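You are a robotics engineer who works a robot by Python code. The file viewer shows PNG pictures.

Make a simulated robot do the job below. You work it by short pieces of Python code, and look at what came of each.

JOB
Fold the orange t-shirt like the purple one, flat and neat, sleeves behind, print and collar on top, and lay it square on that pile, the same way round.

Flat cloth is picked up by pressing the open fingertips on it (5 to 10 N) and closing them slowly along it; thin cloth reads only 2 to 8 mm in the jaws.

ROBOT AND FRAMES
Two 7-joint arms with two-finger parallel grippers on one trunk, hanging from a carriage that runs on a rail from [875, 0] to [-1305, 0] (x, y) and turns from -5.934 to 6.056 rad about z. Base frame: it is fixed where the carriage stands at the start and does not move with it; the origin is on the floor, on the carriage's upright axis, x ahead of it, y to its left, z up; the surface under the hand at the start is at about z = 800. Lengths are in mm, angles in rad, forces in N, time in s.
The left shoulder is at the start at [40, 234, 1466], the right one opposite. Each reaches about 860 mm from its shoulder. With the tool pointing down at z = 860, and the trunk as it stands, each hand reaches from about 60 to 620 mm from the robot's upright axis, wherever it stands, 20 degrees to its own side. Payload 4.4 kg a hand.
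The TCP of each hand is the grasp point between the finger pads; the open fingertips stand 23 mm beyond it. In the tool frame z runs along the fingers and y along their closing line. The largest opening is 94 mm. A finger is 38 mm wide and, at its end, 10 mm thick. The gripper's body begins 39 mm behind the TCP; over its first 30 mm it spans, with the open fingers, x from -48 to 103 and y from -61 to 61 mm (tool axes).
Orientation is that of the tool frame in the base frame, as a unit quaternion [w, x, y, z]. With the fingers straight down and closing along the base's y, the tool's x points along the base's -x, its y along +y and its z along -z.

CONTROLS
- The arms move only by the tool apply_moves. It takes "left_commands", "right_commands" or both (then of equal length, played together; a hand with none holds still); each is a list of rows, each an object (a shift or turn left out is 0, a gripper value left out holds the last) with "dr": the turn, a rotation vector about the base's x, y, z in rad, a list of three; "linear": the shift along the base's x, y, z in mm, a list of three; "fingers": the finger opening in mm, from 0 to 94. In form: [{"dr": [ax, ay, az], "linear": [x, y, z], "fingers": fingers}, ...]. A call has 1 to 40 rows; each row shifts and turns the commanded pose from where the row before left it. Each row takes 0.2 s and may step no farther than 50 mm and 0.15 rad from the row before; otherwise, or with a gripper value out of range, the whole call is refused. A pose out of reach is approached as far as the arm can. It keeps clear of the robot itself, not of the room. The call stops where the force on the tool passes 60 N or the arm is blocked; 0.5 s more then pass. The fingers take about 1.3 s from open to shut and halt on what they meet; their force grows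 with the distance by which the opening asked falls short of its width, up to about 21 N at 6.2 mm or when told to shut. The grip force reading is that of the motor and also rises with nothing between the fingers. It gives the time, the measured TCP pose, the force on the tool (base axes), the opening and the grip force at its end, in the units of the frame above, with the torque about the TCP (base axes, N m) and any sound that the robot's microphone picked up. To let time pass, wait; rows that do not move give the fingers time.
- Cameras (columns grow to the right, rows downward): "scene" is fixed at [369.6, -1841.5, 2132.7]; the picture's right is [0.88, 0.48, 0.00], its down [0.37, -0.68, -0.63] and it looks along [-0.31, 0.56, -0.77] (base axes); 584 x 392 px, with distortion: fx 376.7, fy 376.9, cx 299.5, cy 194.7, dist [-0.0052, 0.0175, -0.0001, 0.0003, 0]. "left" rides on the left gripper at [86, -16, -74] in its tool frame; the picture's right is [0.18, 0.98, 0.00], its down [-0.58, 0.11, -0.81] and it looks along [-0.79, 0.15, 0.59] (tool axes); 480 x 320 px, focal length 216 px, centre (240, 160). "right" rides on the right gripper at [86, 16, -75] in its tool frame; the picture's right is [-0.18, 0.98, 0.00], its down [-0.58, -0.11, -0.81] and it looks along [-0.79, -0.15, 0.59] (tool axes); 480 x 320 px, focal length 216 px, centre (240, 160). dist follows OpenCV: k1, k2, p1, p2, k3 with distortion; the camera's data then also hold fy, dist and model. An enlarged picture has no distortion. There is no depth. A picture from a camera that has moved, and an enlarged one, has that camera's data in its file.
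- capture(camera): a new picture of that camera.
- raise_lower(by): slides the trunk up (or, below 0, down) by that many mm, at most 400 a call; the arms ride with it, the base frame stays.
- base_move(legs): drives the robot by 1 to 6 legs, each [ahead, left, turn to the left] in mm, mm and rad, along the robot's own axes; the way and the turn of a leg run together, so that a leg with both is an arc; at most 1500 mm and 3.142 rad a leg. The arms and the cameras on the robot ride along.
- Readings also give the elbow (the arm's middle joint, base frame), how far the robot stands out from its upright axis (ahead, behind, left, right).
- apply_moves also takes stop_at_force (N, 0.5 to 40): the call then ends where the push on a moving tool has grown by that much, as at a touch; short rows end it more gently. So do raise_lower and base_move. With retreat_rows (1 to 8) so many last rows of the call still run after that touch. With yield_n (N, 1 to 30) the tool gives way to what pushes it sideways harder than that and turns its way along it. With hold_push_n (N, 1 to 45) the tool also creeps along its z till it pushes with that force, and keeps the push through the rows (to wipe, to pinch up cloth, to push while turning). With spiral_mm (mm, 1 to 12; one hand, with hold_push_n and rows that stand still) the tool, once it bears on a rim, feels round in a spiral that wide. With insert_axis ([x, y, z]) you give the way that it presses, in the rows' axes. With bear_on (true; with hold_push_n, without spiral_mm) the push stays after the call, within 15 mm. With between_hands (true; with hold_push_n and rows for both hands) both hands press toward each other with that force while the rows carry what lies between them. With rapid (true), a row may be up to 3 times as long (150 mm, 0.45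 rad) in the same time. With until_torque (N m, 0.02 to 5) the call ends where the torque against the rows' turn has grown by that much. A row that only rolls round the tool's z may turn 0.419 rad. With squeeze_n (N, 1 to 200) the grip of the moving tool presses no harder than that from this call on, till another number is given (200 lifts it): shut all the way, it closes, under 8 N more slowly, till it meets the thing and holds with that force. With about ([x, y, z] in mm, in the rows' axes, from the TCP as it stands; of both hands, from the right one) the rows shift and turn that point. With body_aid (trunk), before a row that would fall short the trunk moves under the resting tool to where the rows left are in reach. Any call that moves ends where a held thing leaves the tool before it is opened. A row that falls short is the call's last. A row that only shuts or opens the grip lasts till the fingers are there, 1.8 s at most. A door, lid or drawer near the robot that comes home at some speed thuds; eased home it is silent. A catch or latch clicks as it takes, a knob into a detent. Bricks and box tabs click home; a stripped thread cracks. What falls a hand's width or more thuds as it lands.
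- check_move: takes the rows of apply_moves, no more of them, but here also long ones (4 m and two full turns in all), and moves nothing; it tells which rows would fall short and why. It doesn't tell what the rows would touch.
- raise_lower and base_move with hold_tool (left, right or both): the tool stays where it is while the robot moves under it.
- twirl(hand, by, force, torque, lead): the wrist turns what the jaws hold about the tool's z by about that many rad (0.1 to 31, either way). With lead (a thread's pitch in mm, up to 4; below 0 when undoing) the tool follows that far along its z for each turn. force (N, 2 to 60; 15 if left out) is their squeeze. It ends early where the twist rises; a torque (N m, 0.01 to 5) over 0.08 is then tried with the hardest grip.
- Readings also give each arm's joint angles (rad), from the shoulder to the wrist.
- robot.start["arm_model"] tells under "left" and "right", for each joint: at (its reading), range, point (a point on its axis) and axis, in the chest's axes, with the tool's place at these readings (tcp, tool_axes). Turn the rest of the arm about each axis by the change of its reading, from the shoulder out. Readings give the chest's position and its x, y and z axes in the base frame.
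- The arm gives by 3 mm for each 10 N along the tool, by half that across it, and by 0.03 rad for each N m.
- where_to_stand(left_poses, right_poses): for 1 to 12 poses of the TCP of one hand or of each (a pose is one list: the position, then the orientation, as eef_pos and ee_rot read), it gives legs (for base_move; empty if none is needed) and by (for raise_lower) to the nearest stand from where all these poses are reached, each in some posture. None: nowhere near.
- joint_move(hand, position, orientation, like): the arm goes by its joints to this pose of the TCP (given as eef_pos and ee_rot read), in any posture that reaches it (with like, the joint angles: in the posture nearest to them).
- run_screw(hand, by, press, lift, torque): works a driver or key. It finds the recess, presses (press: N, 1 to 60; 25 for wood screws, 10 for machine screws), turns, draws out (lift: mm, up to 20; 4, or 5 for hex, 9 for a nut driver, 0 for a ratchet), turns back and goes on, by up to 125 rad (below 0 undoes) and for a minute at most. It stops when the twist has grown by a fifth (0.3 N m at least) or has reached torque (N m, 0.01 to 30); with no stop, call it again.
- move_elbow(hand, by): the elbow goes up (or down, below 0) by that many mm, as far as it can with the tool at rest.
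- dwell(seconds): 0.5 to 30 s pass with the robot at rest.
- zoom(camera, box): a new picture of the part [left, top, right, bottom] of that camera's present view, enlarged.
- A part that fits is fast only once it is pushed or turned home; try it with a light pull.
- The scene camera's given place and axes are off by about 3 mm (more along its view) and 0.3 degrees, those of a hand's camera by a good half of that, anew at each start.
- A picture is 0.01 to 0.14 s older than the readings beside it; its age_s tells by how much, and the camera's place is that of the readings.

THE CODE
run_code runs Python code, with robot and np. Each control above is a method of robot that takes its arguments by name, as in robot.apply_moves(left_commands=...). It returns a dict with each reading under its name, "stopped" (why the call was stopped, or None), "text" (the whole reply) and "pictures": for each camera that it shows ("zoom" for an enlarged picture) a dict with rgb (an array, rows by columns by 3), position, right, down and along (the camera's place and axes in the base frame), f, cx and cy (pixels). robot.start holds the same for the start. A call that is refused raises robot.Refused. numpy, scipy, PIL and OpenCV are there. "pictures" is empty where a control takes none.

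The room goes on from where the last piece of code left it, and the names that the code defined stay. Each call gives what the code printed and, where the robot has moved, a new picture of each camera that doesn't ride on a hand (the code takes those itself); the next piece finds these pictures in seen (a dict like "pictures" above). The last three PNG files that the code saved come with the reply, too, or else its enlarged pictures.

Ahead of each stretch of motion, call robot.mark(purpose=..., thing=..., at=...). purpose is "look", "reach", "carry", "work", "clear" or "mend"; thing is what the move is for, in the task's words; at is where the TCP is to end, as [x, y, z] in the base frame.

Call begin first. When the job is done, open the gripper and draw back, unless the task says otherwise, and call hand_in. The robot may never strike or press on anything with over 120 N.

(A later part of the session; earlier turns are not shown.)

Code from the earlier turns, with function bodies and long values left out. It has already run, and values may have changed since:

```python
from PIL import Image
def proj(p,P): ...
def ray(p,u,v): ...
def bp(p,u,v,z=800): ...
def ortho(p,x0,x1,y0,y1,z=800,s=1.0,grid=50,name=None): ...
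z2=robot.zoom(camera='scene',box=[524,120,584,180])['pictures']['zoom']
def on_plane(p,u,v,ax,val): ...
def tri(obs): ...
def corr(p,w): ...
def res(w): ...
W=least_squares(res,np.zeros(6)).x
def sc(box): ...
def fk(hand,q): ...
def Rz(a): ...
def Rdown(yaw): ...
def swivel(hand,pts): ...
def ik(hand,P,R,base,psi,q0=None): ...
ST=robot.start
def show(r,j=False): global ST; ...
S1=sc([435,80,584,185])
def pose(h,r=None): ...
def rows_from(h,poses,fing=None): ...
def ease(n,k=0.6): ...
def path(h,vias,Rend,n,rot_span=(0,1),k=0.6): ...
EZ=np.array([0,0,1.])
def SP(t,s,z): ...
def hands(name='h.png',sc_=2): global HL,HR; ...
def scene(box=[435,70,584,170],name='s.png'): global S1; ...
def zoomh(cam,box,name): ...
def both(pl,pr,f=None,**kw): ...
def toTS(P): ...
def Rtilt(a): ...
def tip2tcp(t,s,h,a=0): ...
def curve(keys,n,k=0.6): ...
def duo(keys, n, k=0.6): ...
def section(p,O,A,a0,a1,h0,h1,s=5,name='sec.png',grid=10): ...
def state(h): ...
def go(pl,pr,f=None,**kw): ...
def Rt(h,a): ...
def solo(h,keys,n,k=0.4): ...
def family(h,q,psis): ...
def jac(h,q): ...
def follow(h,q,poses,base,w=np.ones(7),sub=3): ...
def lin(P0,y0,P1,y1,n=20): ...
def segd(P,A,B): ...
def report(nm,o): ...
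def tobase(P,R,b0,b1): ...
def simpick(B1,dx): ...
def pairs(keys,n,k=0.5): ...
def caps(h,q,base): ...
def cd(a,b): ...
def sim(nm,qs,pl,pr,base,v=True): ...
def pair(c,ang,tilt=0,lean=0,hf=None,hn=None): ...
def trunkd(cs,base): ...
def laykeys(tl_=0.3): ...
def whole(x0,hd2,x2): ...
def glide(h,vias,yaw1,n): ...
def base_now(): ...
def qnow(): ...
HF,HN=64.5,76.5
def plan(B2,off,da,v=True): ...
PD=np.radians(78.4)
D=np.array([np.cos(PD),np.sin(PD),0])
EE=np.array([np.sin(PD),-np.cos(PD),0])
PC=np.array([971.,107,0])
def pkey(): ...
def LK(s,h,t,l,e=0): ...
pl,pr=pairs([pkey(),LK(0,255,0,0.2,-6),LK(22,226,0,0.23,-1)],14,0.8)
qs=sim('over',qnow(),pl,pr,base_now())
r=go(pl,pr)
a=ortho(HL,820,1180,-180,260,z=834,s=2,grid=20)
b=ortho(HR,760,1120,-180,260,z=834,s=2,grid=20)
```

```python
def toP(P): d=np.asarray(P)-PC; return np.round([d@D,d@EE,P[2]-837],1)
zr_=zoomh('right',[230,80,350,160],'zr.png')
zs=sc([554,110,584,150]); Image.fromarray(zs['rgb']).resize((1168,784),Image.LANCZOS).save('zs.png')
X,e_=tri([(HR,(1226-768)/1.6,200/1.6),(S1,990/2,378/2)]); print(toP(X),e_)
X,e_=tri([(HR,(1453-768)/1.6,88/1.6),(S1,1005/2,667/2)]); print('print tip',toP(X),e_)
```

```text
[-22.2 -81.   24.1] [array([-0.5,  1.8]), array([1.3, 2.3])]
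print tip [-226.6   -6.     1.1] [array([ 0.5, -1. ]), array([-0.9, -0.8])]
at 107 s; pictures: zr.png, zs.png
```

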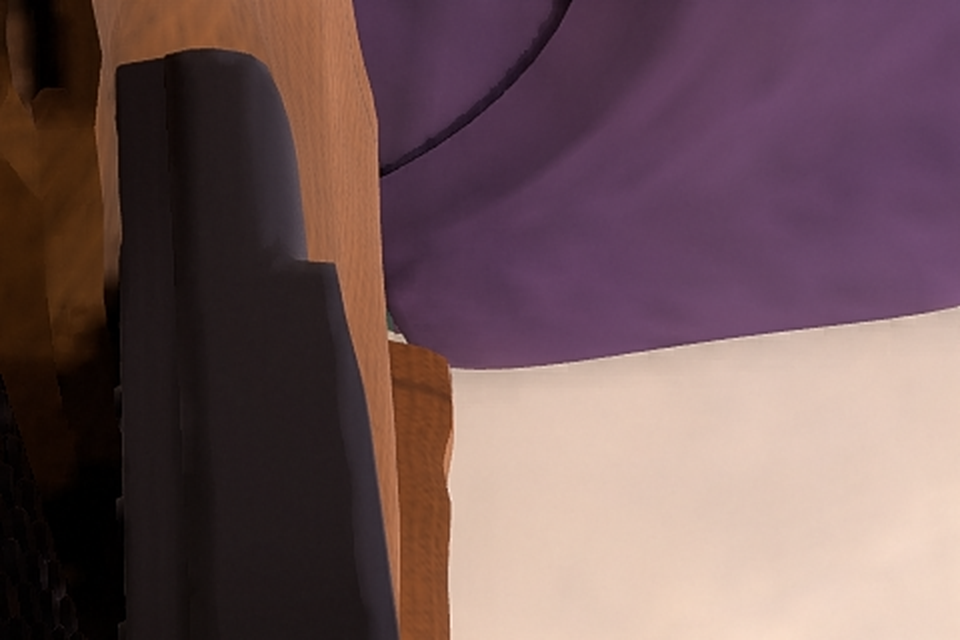

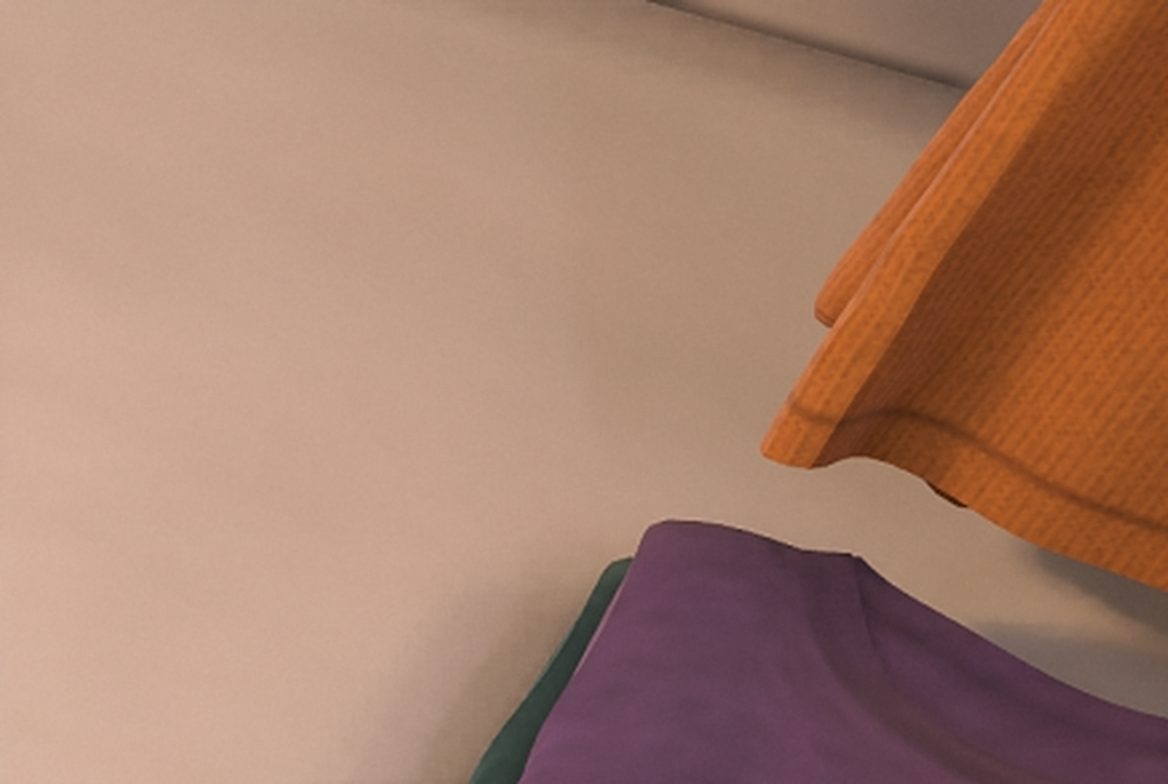

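```python
pl,pr=pairs([pkey(),LK(18,203,0.03,0.17,-7),LK(-16,196,0.1,0.13,-6),LK(-52,178,0.17,0.08,-4)],12,0.4)
sim('lay1',qnow(),pl,pr,base_now()); print('camera x max',max((P+R@np.array([103,y,-65]))[0] for P,R in pr for y in (0,32)))
r=go(pl,pr); print(toP(pkey()[:3]),np.round(pkey()[3:],2))
hands(); zs=sc([548,110,584,170]); Image.fromarray(zs['rgb']).resize((1168,784),Image.LANCZOS).save('zs.png')
```

```text
lay1: arms 21 trunk 19 ymax 324 xmax 1113 err 0.000 0.000 [-0.28 -0.1  -0.37  1.94 -0.37 -1.67  0.21] [ 568.  190. 1181.] [ 0.77  0.05 -1.48  1.28  0.74 -1.2  -1.79] [ 846. -261. 1278.]
camera x max 1116.256662327671
stopped: None
time: 110.0 | left_eef_pos: [879.6, 68.9, 1037.8] | left_wrist_force: [0.9, -0.2, 0.0] | left_width: 7.7 | left_elbow: [568.0, 189.0, 1182.0] | right_eef_pos: [1017.3, 41.0, 1037.2] | right_wrist_force: [-1.1, 0.3, 0.5] | right_width: 7.2 | right_elbow: [845.0, -259.0, 1278.0] | robot x, y, heading: [575.8, 1.4, -0.135] | stands out: [540.0, 100.0, 300.0, 300.0] | chest position: [576.1, -0.3, 1547.0]
{"left joints allow a turn about the tool's z of": [5.061, -0.175], "right joints allow a turn about the tool's z of": [2.793, -1.571]}
[-51.7  -3.7 177.9] [1.37 0.17 0.09]
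at 110 s; pictures: scene, h.png, zs.png
```

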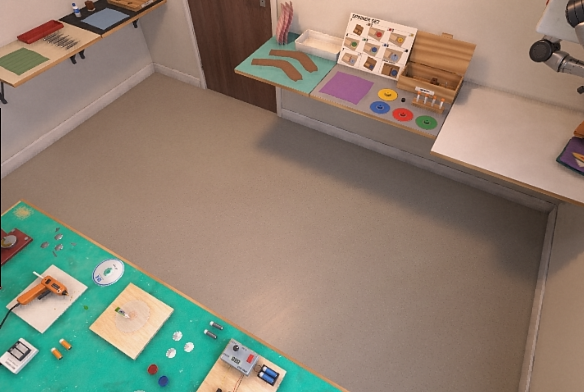

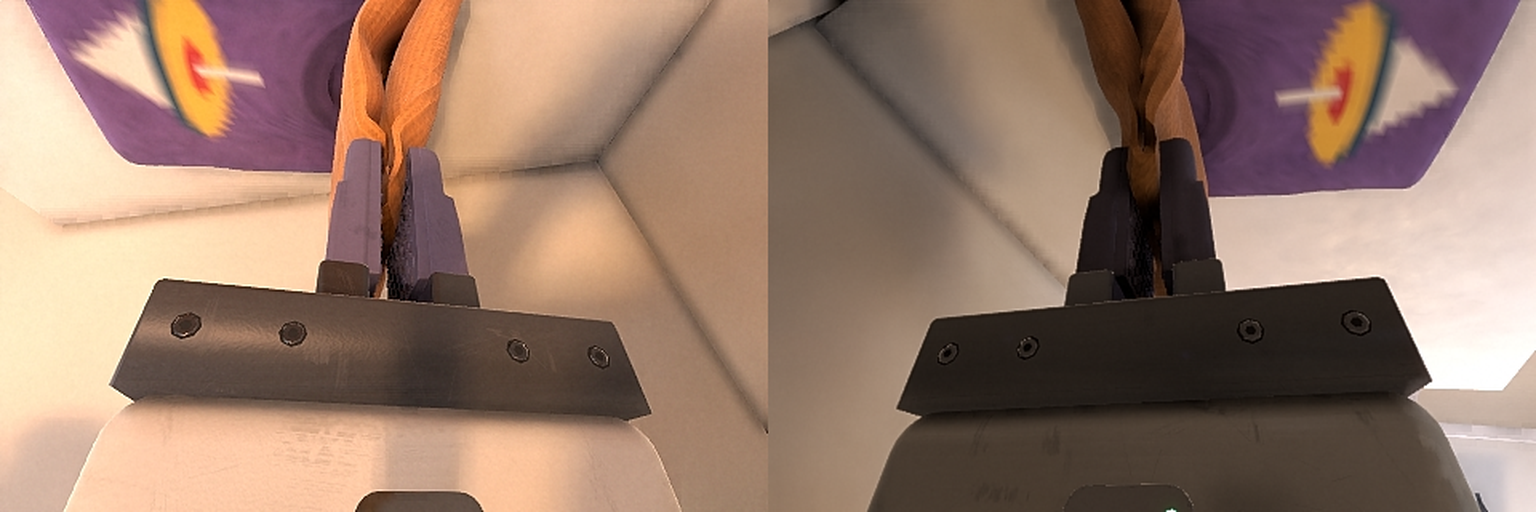

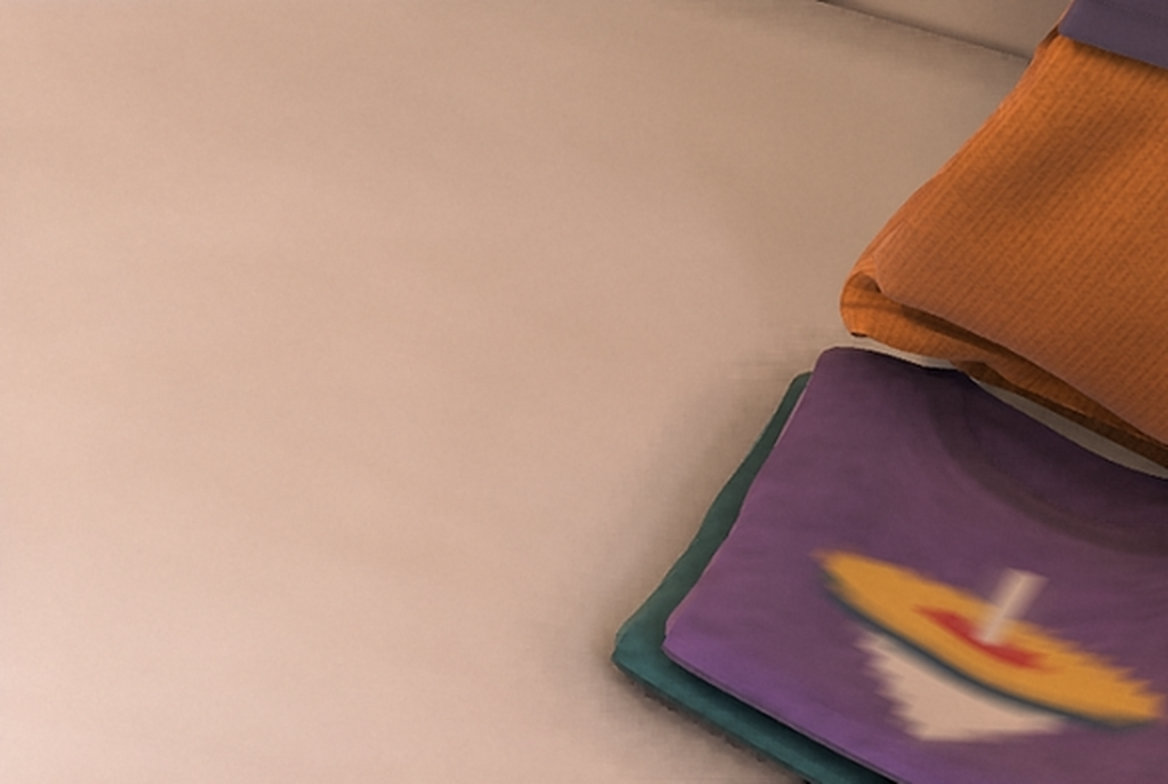

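```python
pl,pr=pairs([pkey(),LK(-85,150,0.21,0.03,-3),LK(-122,113,0.25,0.0,-2)],8,0.4)
sim('lay',qnow(),pl,pr,base_now())
r=go(pl,pr); print(toP(pkey()[:3]),np.round(pkey()[3:],2))
hands(); zs=sc([548,110,584,170]); Image.fromarray(zs['rgb']).resize((1168,784),Image.LANCZOS).save('zs.png')
```

```text
lay: arms 21 trunk 1 ymax 264 xmax 1107 err 0.000 0.000 [-0.19 -0.22 -0.44  1.57 -0.51 -1.58  0.37] [ 594.  139. 1186.] [ 0.68  0.19 -1.46  1.21  0.86 -1.   -2.  ] [ 816. -308. 1260.]
stopped: None
time: 112.4 | left_eef_pos: [868.1, -1.7, 972.3] | left_wrist_force: [1.9, 0.8, 0.6] | left_width: 7.7 | left_elbow: [601.0, 151.9, 1182.0] | right_eef_pos: [1006.8, -30.5, 971.9] | right_wrist_force: [-1.3, -0.4, 1.0] | right_width: 7.2 | right_elbow: [815.9, -307.1, 1260.0] | robot x, y, heading: [575.8, 1.5, -0.135] | stands out: [540.0, 90.0, 300.0, 340.0] | chest position: [576.2, -0.2, 1547.0]
{"left joints allow a turn about the tool's z of": [4.887, 0.0], "right joints allow a turn about the tool's z of": [3.665, -1.222]}
[-121.7   -2.   112.8] [1.37 0.25 0.  ]
at 113 s; pictures: scene, h.png, zs.png
```

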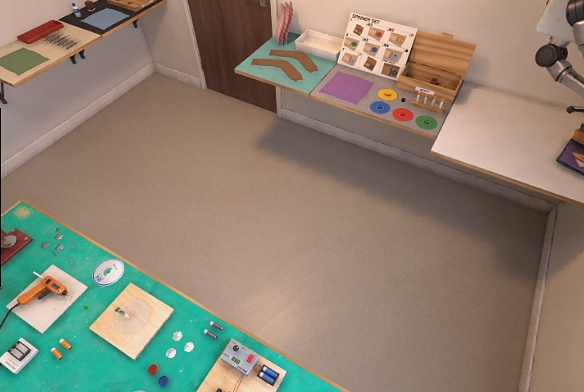

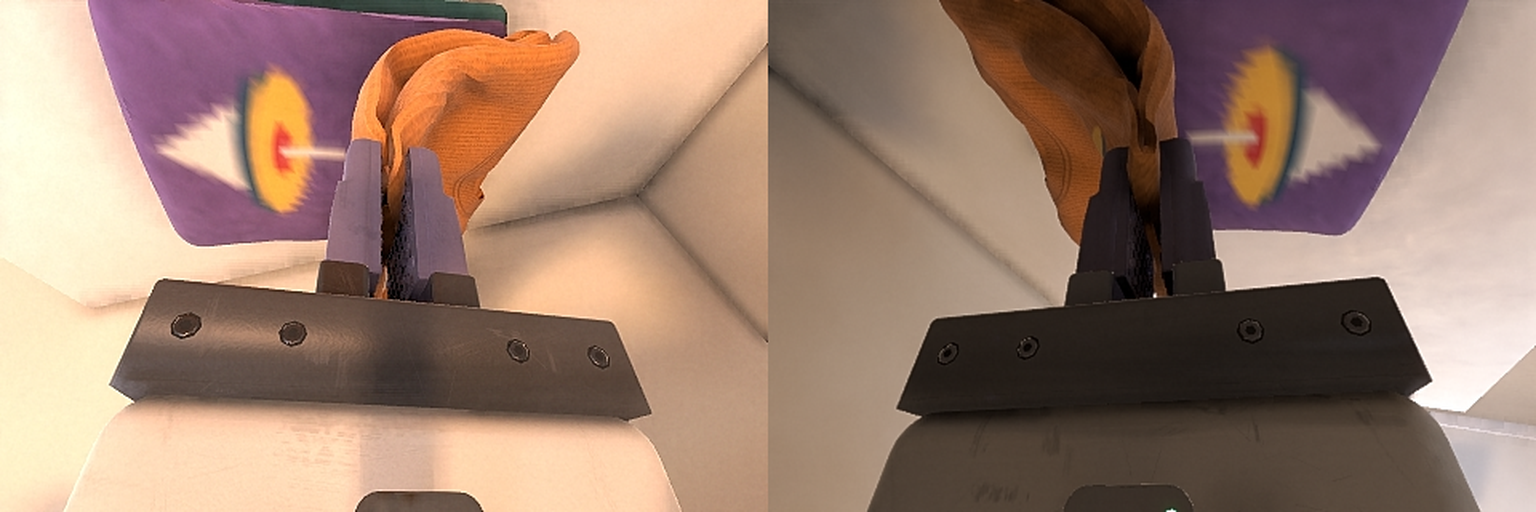

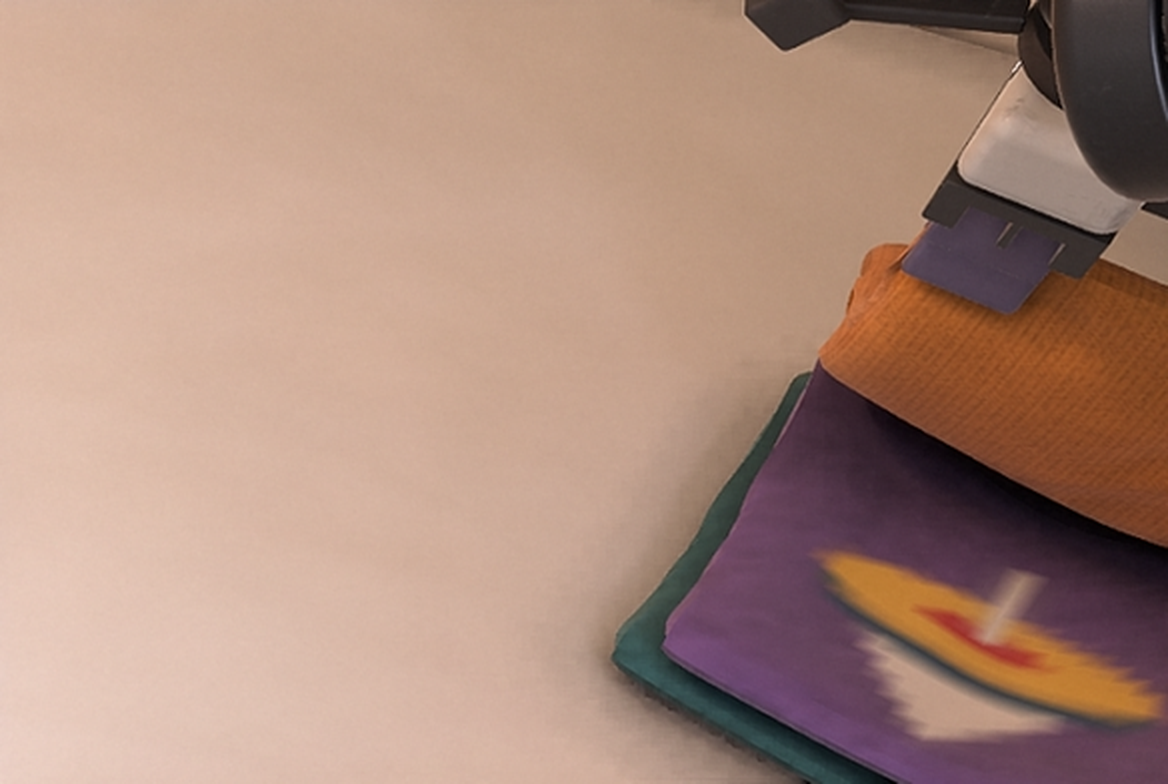

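```python
zl_=zoomh('left',[230,0,380,100],'zl.png')
X,e_=tri([(HL,577/1.6,38/1.6),(zs,868/2,252/2)]); print('orange shoulder',toP(X),e_)
X,e_=tri([(HL,505/1.6,22/1.6),(corr(z2,W),828/2,220/2)]); print('purple shoulder',toP(X),e_)
a=ortho(HL,820,1120,-180,200,z=850,s=2.2,grid=20); b=ortho(HR,820,1120,-180,200,z=850,s=2.2,grid=20)
Image.fromarray(np.hstack([np.array(a),np.array(b)])).save('o.png')
for nm,P in [('bl',[834,-97,832]),('br',[1018,-132,832]),('tl',[872,103,832]),('tr',[1061,65,832])]: print(nm,toP(P))
```

```text
orange shoulder [  15.6 -101.4   19. ] [array([-0.1, -1. ]), array([ 1.3, -0.3])]
purple shoulder [-17.2 -95.1  -6.5] [array([0. , 0.7]), array([-1. ,  0.1])]
bl [-227.4  -93.2   -5. ]
br [-224.7   94.1   -5. ]
tl [-23.8 -96.2  -5. ]
tr [-23.   96.6  -5. ]
at 115 s; pictures: zl.png, o.png
```

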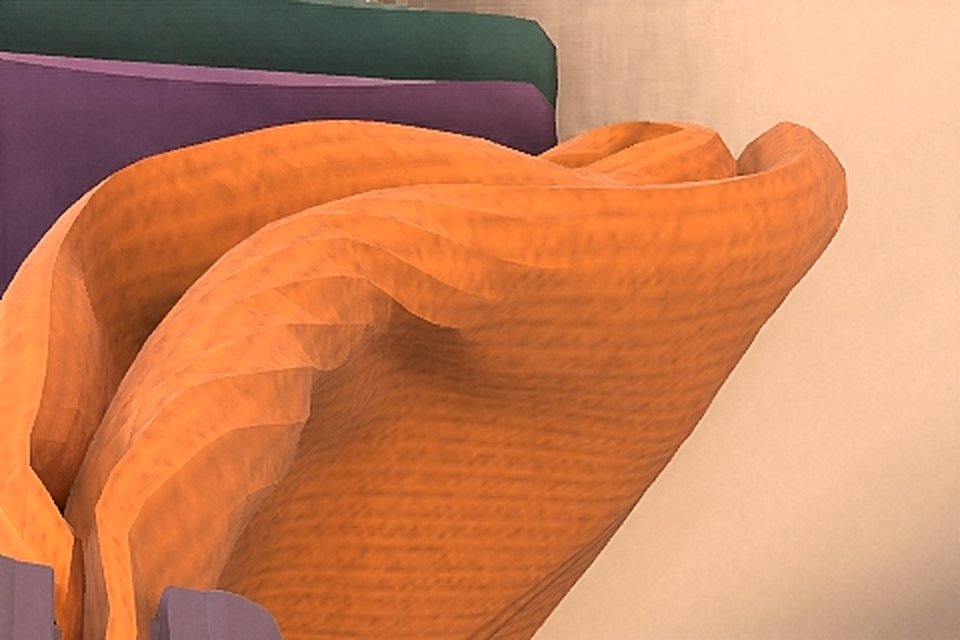

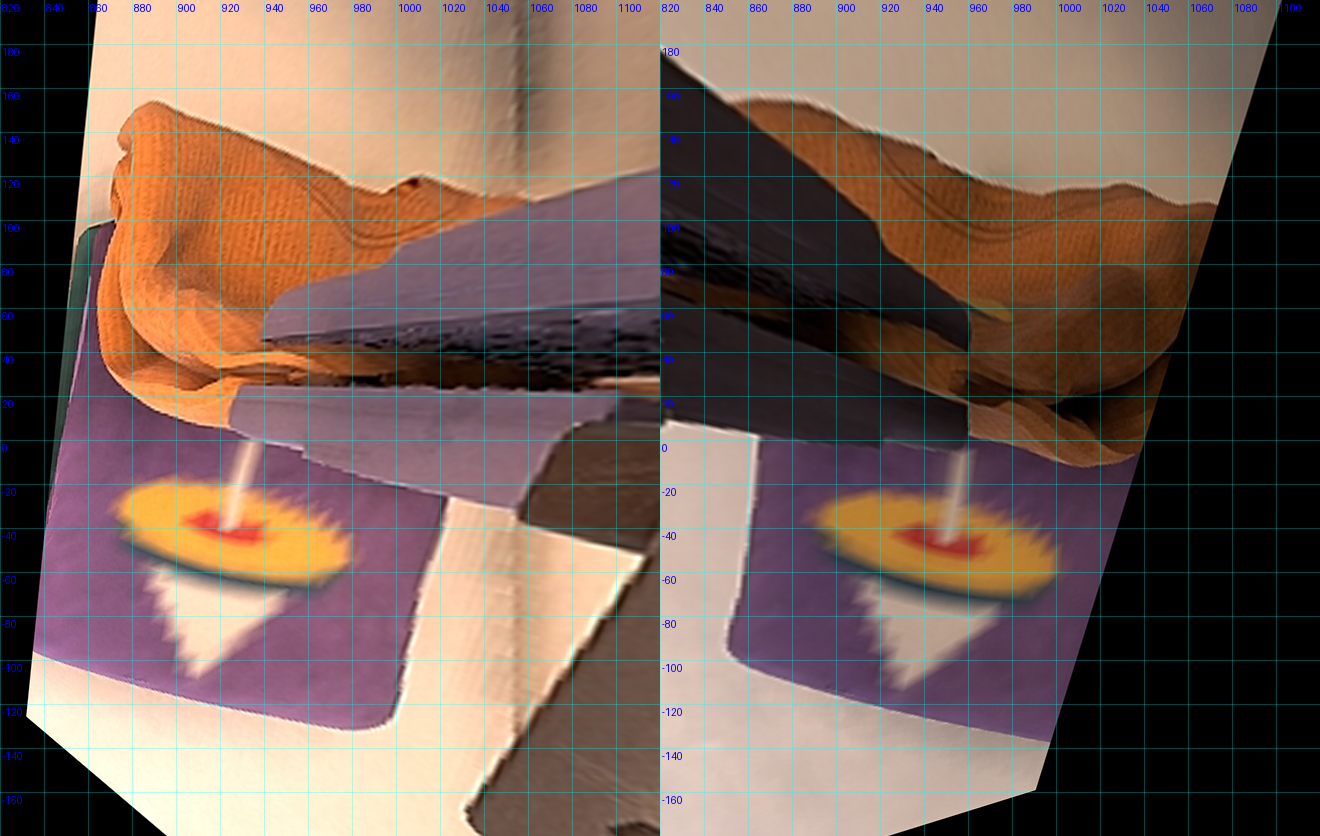

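```python
pl,pr=pairs([pkey(),LK(-165,103,0.3,0,0),LK(-200,62,0.35,0,0.5)],10,0.4)
sim('lay',qnow(),pl,pr,base_now())
r=go(pl,pr); print(toP(pkey()[:3]),np.round(pkey()[3:],2),ST['left_joint angles'],ST['right_joint angles'])
hands(); zs=sc([548,110,584,170]); Image.fromarray(zs['rgb']).resize((1168,784),Image.LANCZOS).save('zs.png')
a=ortho(HL,820,1120,-180,200,z=855,s=2.2,grid=20); b=ortho(HR,820,1120,-180,200,z=855,s=2.2,grid=20)
Image.fromarray(np.hstack([np.array(a),np.array(b)])).save('o.png')
```

```text
lay: arms 21 trunk -21 ymax 226 xmax 1100 err 0.000 0.000 [-0.04 -0.33 -0.56  1.11 -0.6  -1.48  0.66] [ 641.   89. 1198.] [ 0.61  0.32 -1.43  1.14  1.01 -0.78 -2.25] [ 783. -354. 1250.]
stopped: None
time: 118.7 | left_eef_pos: [854.3, -81.1, 920.2] | left_wrist_force: [0.1, -0.9, 0.9] | left_width: 7.7 | left_elbow: [704.0, 138.0, 1186.0] | right_eef_pos: [992.2, -110.4, 921.2] | right_wrist_force: [-2.3, -0.6, 0.2] | right_width: 7.2 | right_elbow: [781.0, -355.0, 1250.0] | robot x, y, heading: [575.8, 1.5, -0.135] | stands out: [540.0, 90.0, 300.0, 400.0] | chest position: [576.1, -0.2, 1547.3]
{"left joints allow a turn about the tool's z of": [4.538, -0.175], "right joints allow a turn about the tool's z of": [3.491, -0.873]}
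[-200.4   -0.    62.1] [ 1.36  0.35 -0.01] [0.136, -0.147, -0.96, 1.114, -0.178, -1.588, 0.92] [0.606, 0.321, -1.428, 1.147, 1.005, -0.773, -2.253]
at 119 s; pictures: scene, h.png, zs.png, o.png
```

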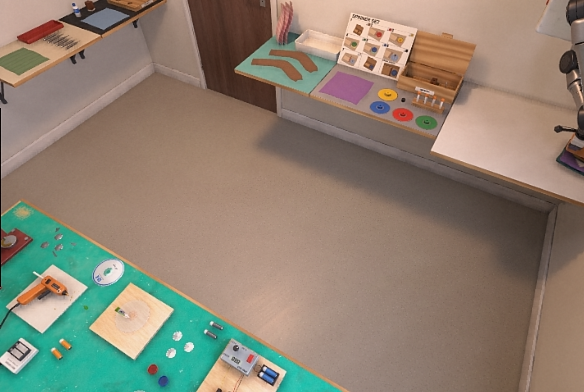

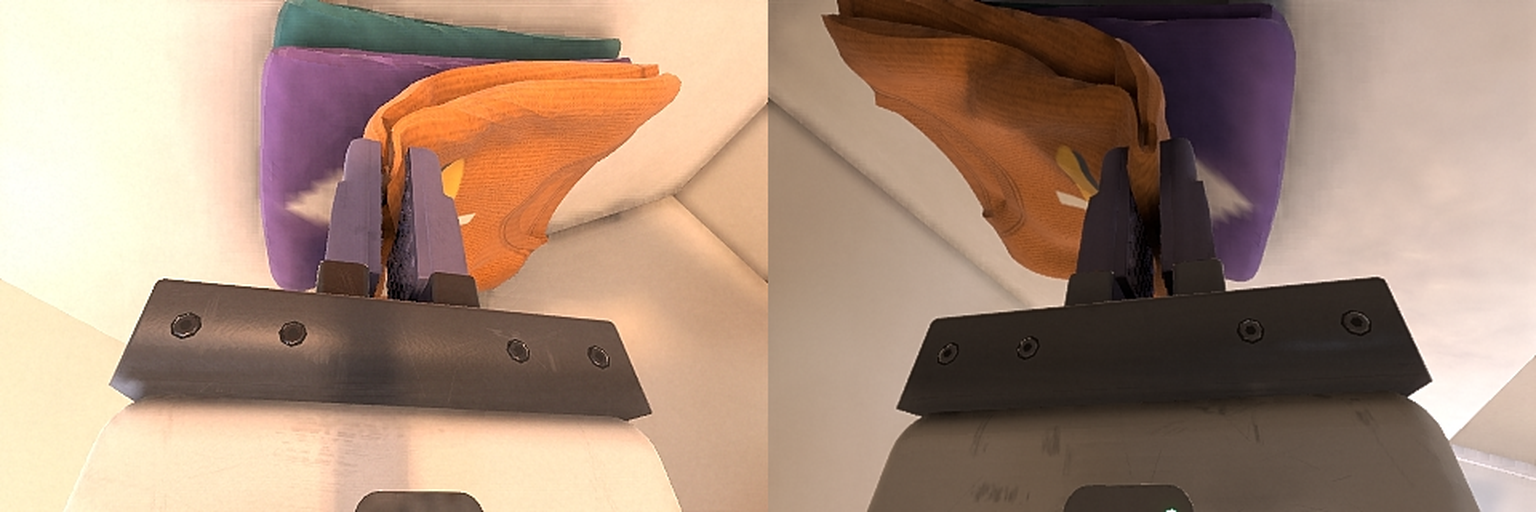

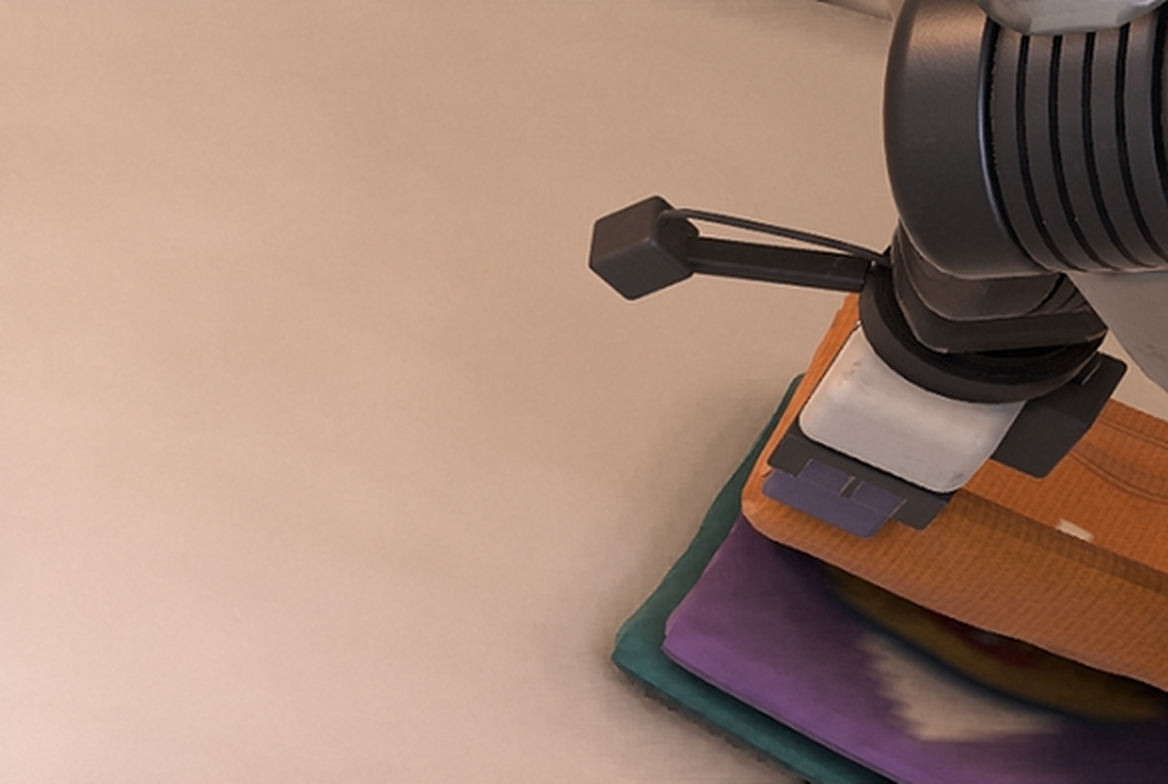

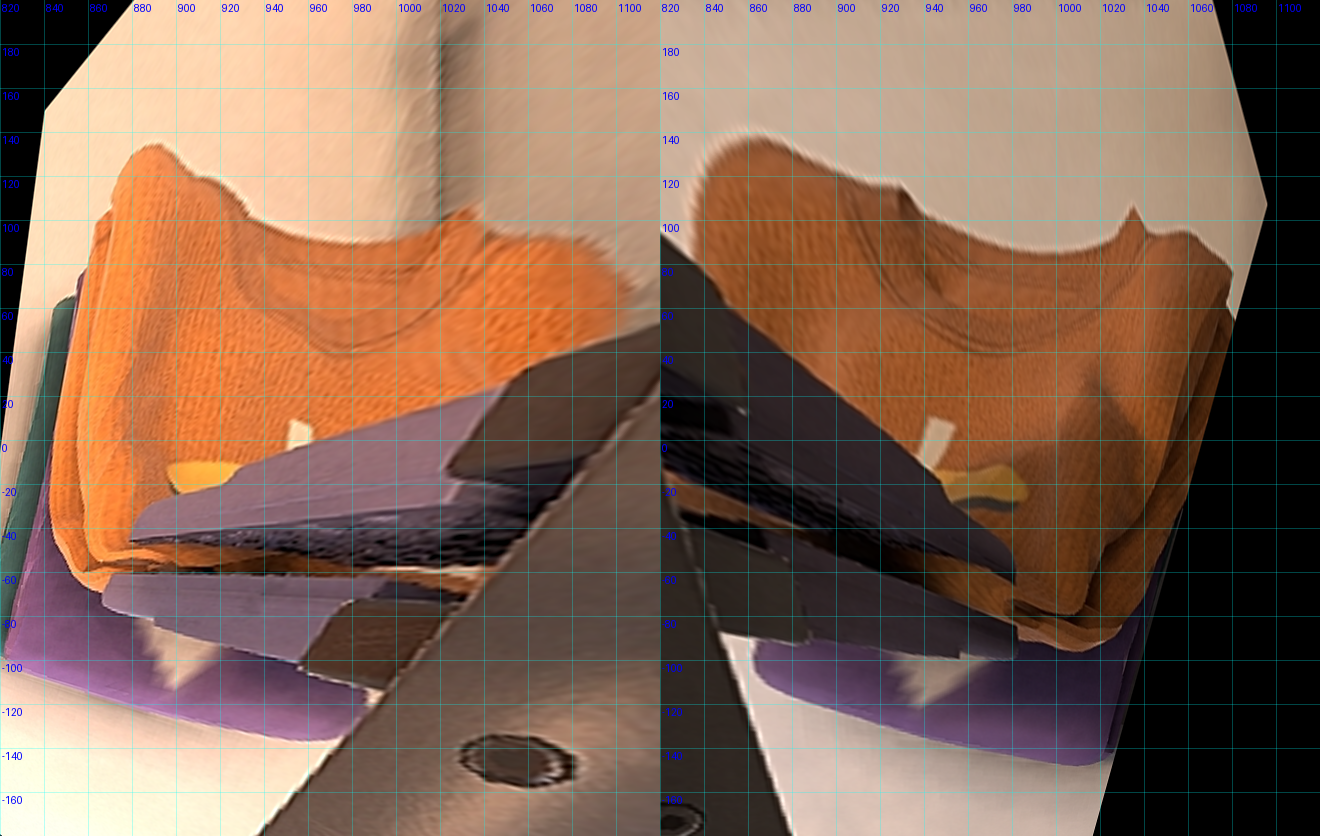

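```python
pl,pr=pairs([pkey(),LK(-214,38,0.42,0,0.5),LK(-222,15,0.48,0,0.5)],7,0.6)
r=go(pl,pr); print(toP(pkey()[:3]),np.round(pkey()[3:],2),ST['left_joint angles'],ST['right_joint angles'])
hands(); zs=sc([548,120,584,180]); Image.fromarray(zs['rgb']).resize((1168,784),Image.LANCZOS).save('zs.png')
a=ortho(HL,820,1120,-180,200,z=855,s=2.2,grid=20); b=ortho(HR,820,1120,-180,200,z=855,s=2.2,grid=20)
Image.fromarray(np.hstack([np.array(a),np.array(b)])).save('o.png')
```

```text
NOT MOVED: left hand would fall short: row 5, 6, 7 (row 5: the arm would meet the robot's body; short by 10.0 mm and 0.017 rad; the last pose is in reach with the trunk moved by -100.0 mm; with body_aid the robot looks for a place from which the rows are in reach)
[-200.4   -0.    62.1] [ 1.36  0.35 -0.01] [0.136, -0.147, -0.96, 1.114, -0.178, -1.588, 0.92] [0.606, 0.321, -1.428, 1.147, 1.005, -0.773, -2.253]
at 119 s; pictures: scene, h.png, zs.png, o.png
```

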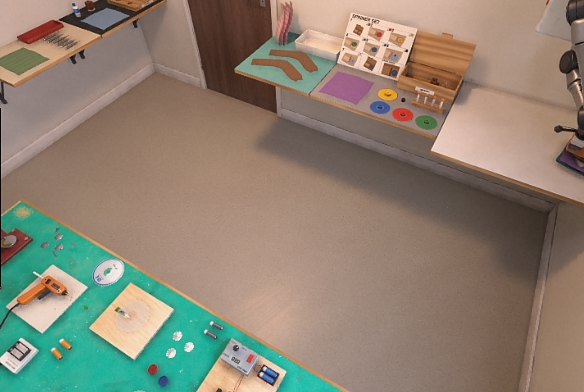

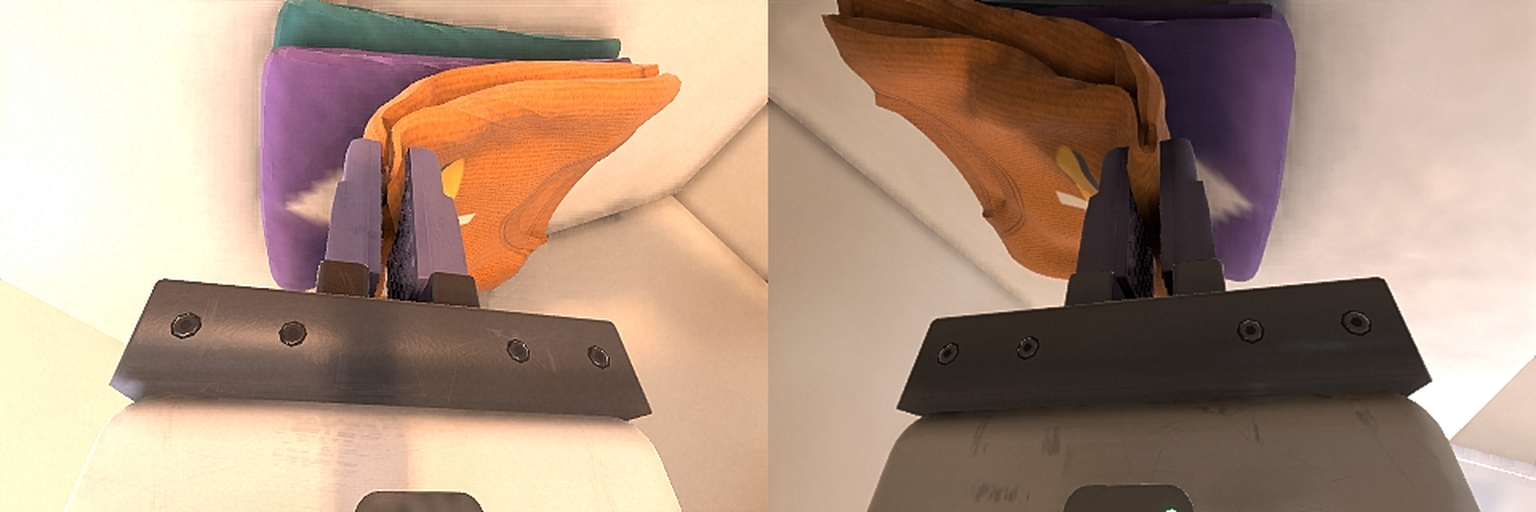

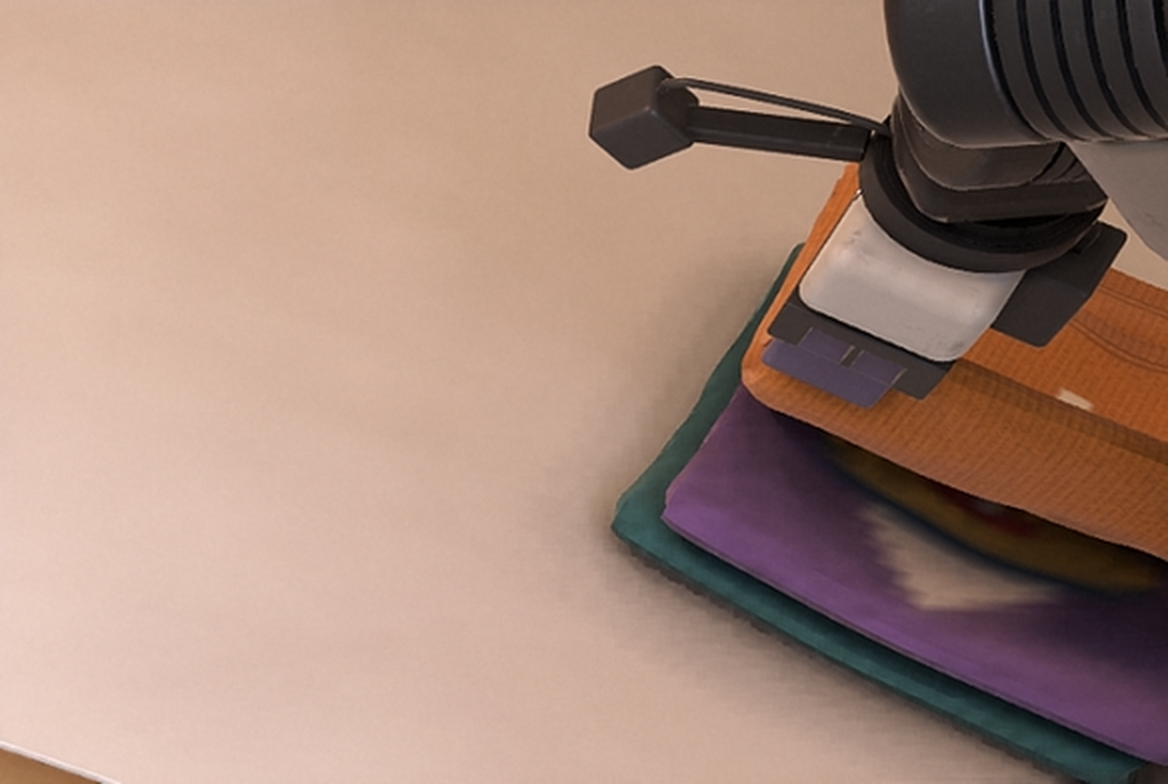

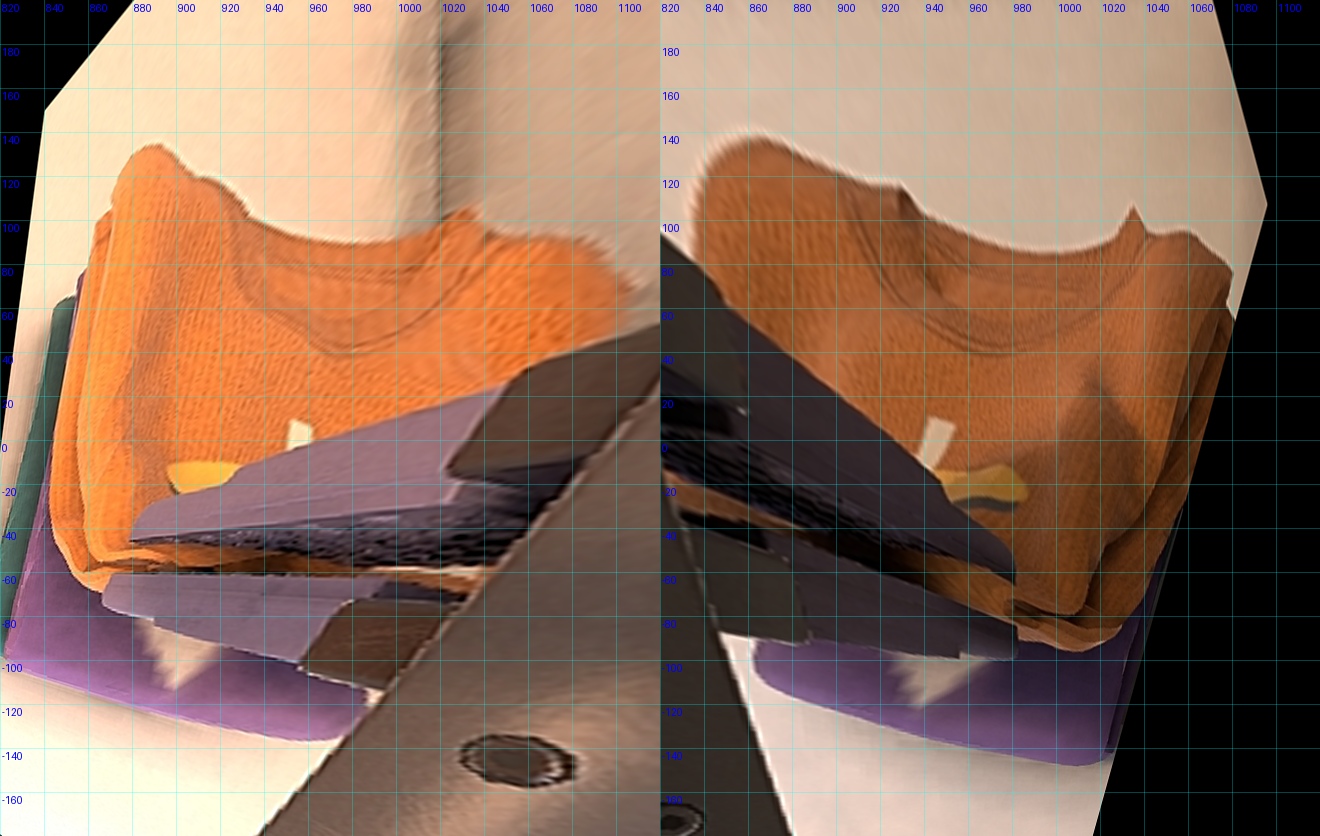

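```python
r=robot.raise_lower(by=-95,hold_tool='both'); show(r,1); print(toP(pkey()[:3]),np.round(pkey()[3:],2))
pl,pr=pairs([pkey(),LK(-214,38,0.42,0,0.5),LK(-222,15,0.48,0,0.5)],7,0.6)
r=go(pl,pr); print(toP(pkey()[:3]),np.round(pkey()[3:],2),ST['left_joint angles'],ST['right_joint angles'])
hands(); zs=sc([548,120,584,180]); Image.fromarray(zs['rgb']).resize((1168,784),Image.LANCZOS).save('zs.png')
a=ortho(HL,820,1120,-180,200,z=855,s=2.2,grid=20); b=ortho(HR,820,1120,-180,200,z=855,s=2.2,grid=20)
Image.fromarray(np.hstack([np.array(a),np.array(b)])).save('o.png')
```

```text
stopped: None
time: 120.7 | left_eef_pos: [854.4, -80.9, 920.6] | left_wrist_force: [0.9, -1.6, 0.1] | left_width: 7.7 | left_elbow: [698.0, 157.0, 1088.0] | right_eef_pos: [992.4, -110.6, 921.6] | right_wrist_force: [-1.7, -0.3, -0.9] | right_width: 7.2 | right_elbow: [787.0, -404.0, 1186.0] | robot x, y, heading: [575.8, 1.5, -0.135] | stands out: [540.0, 90.0, 300.0, 440.0] | chest position: [576.2, -0.2, 1453.9]
[0.112, -0.096, -0.965, 1.48, -0.178, -1.894, 0.866] [0.682, 0.454, -1.408, 1.506, 0.946, -0.965, -2.046]
[-200.4    0.1   62.5] [ 1.36  0.35 -0.01]
stopped: None
time: 123.8 | left_eef_pos: [850.2, -106.4, 873.2] | left_wrist_force: [-0.3, 0.6, 5.6] | left_width: 7.9 | left_elbow: [847.0, 117.0, 1152.0] | right_eef_pos: [989.0, -133.7, 873.6] | right_wrist_force: [-2.3, 0.4, 4.7] | right_width: 7.4 | right_elbow: [766.0, -407.0, 1171.0] | robot x, y, heading: [575.8, 1.5, -0.135] | stands out: [540.0, 90.0, 300.0, 450.0] | chest position: [576.4, -0.4, 1452.4]
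{"left joints allow a turn about the tool's z of": [4.712, -1.745], "right joints allow a turn about the tool's z of": [3.491, -0.873]}
[-222.     1.3   16.1] [1.38 0.49 0.  ] [0.632, -0.134, -1.773, 1.136, 0.649, -1.696, 1.482] [0.611, 0.471, -1.386, 1.353, 1.121, -0.75, -2.313]
at 124 s; pictures: scene, h.png, zs.png, o.png
```

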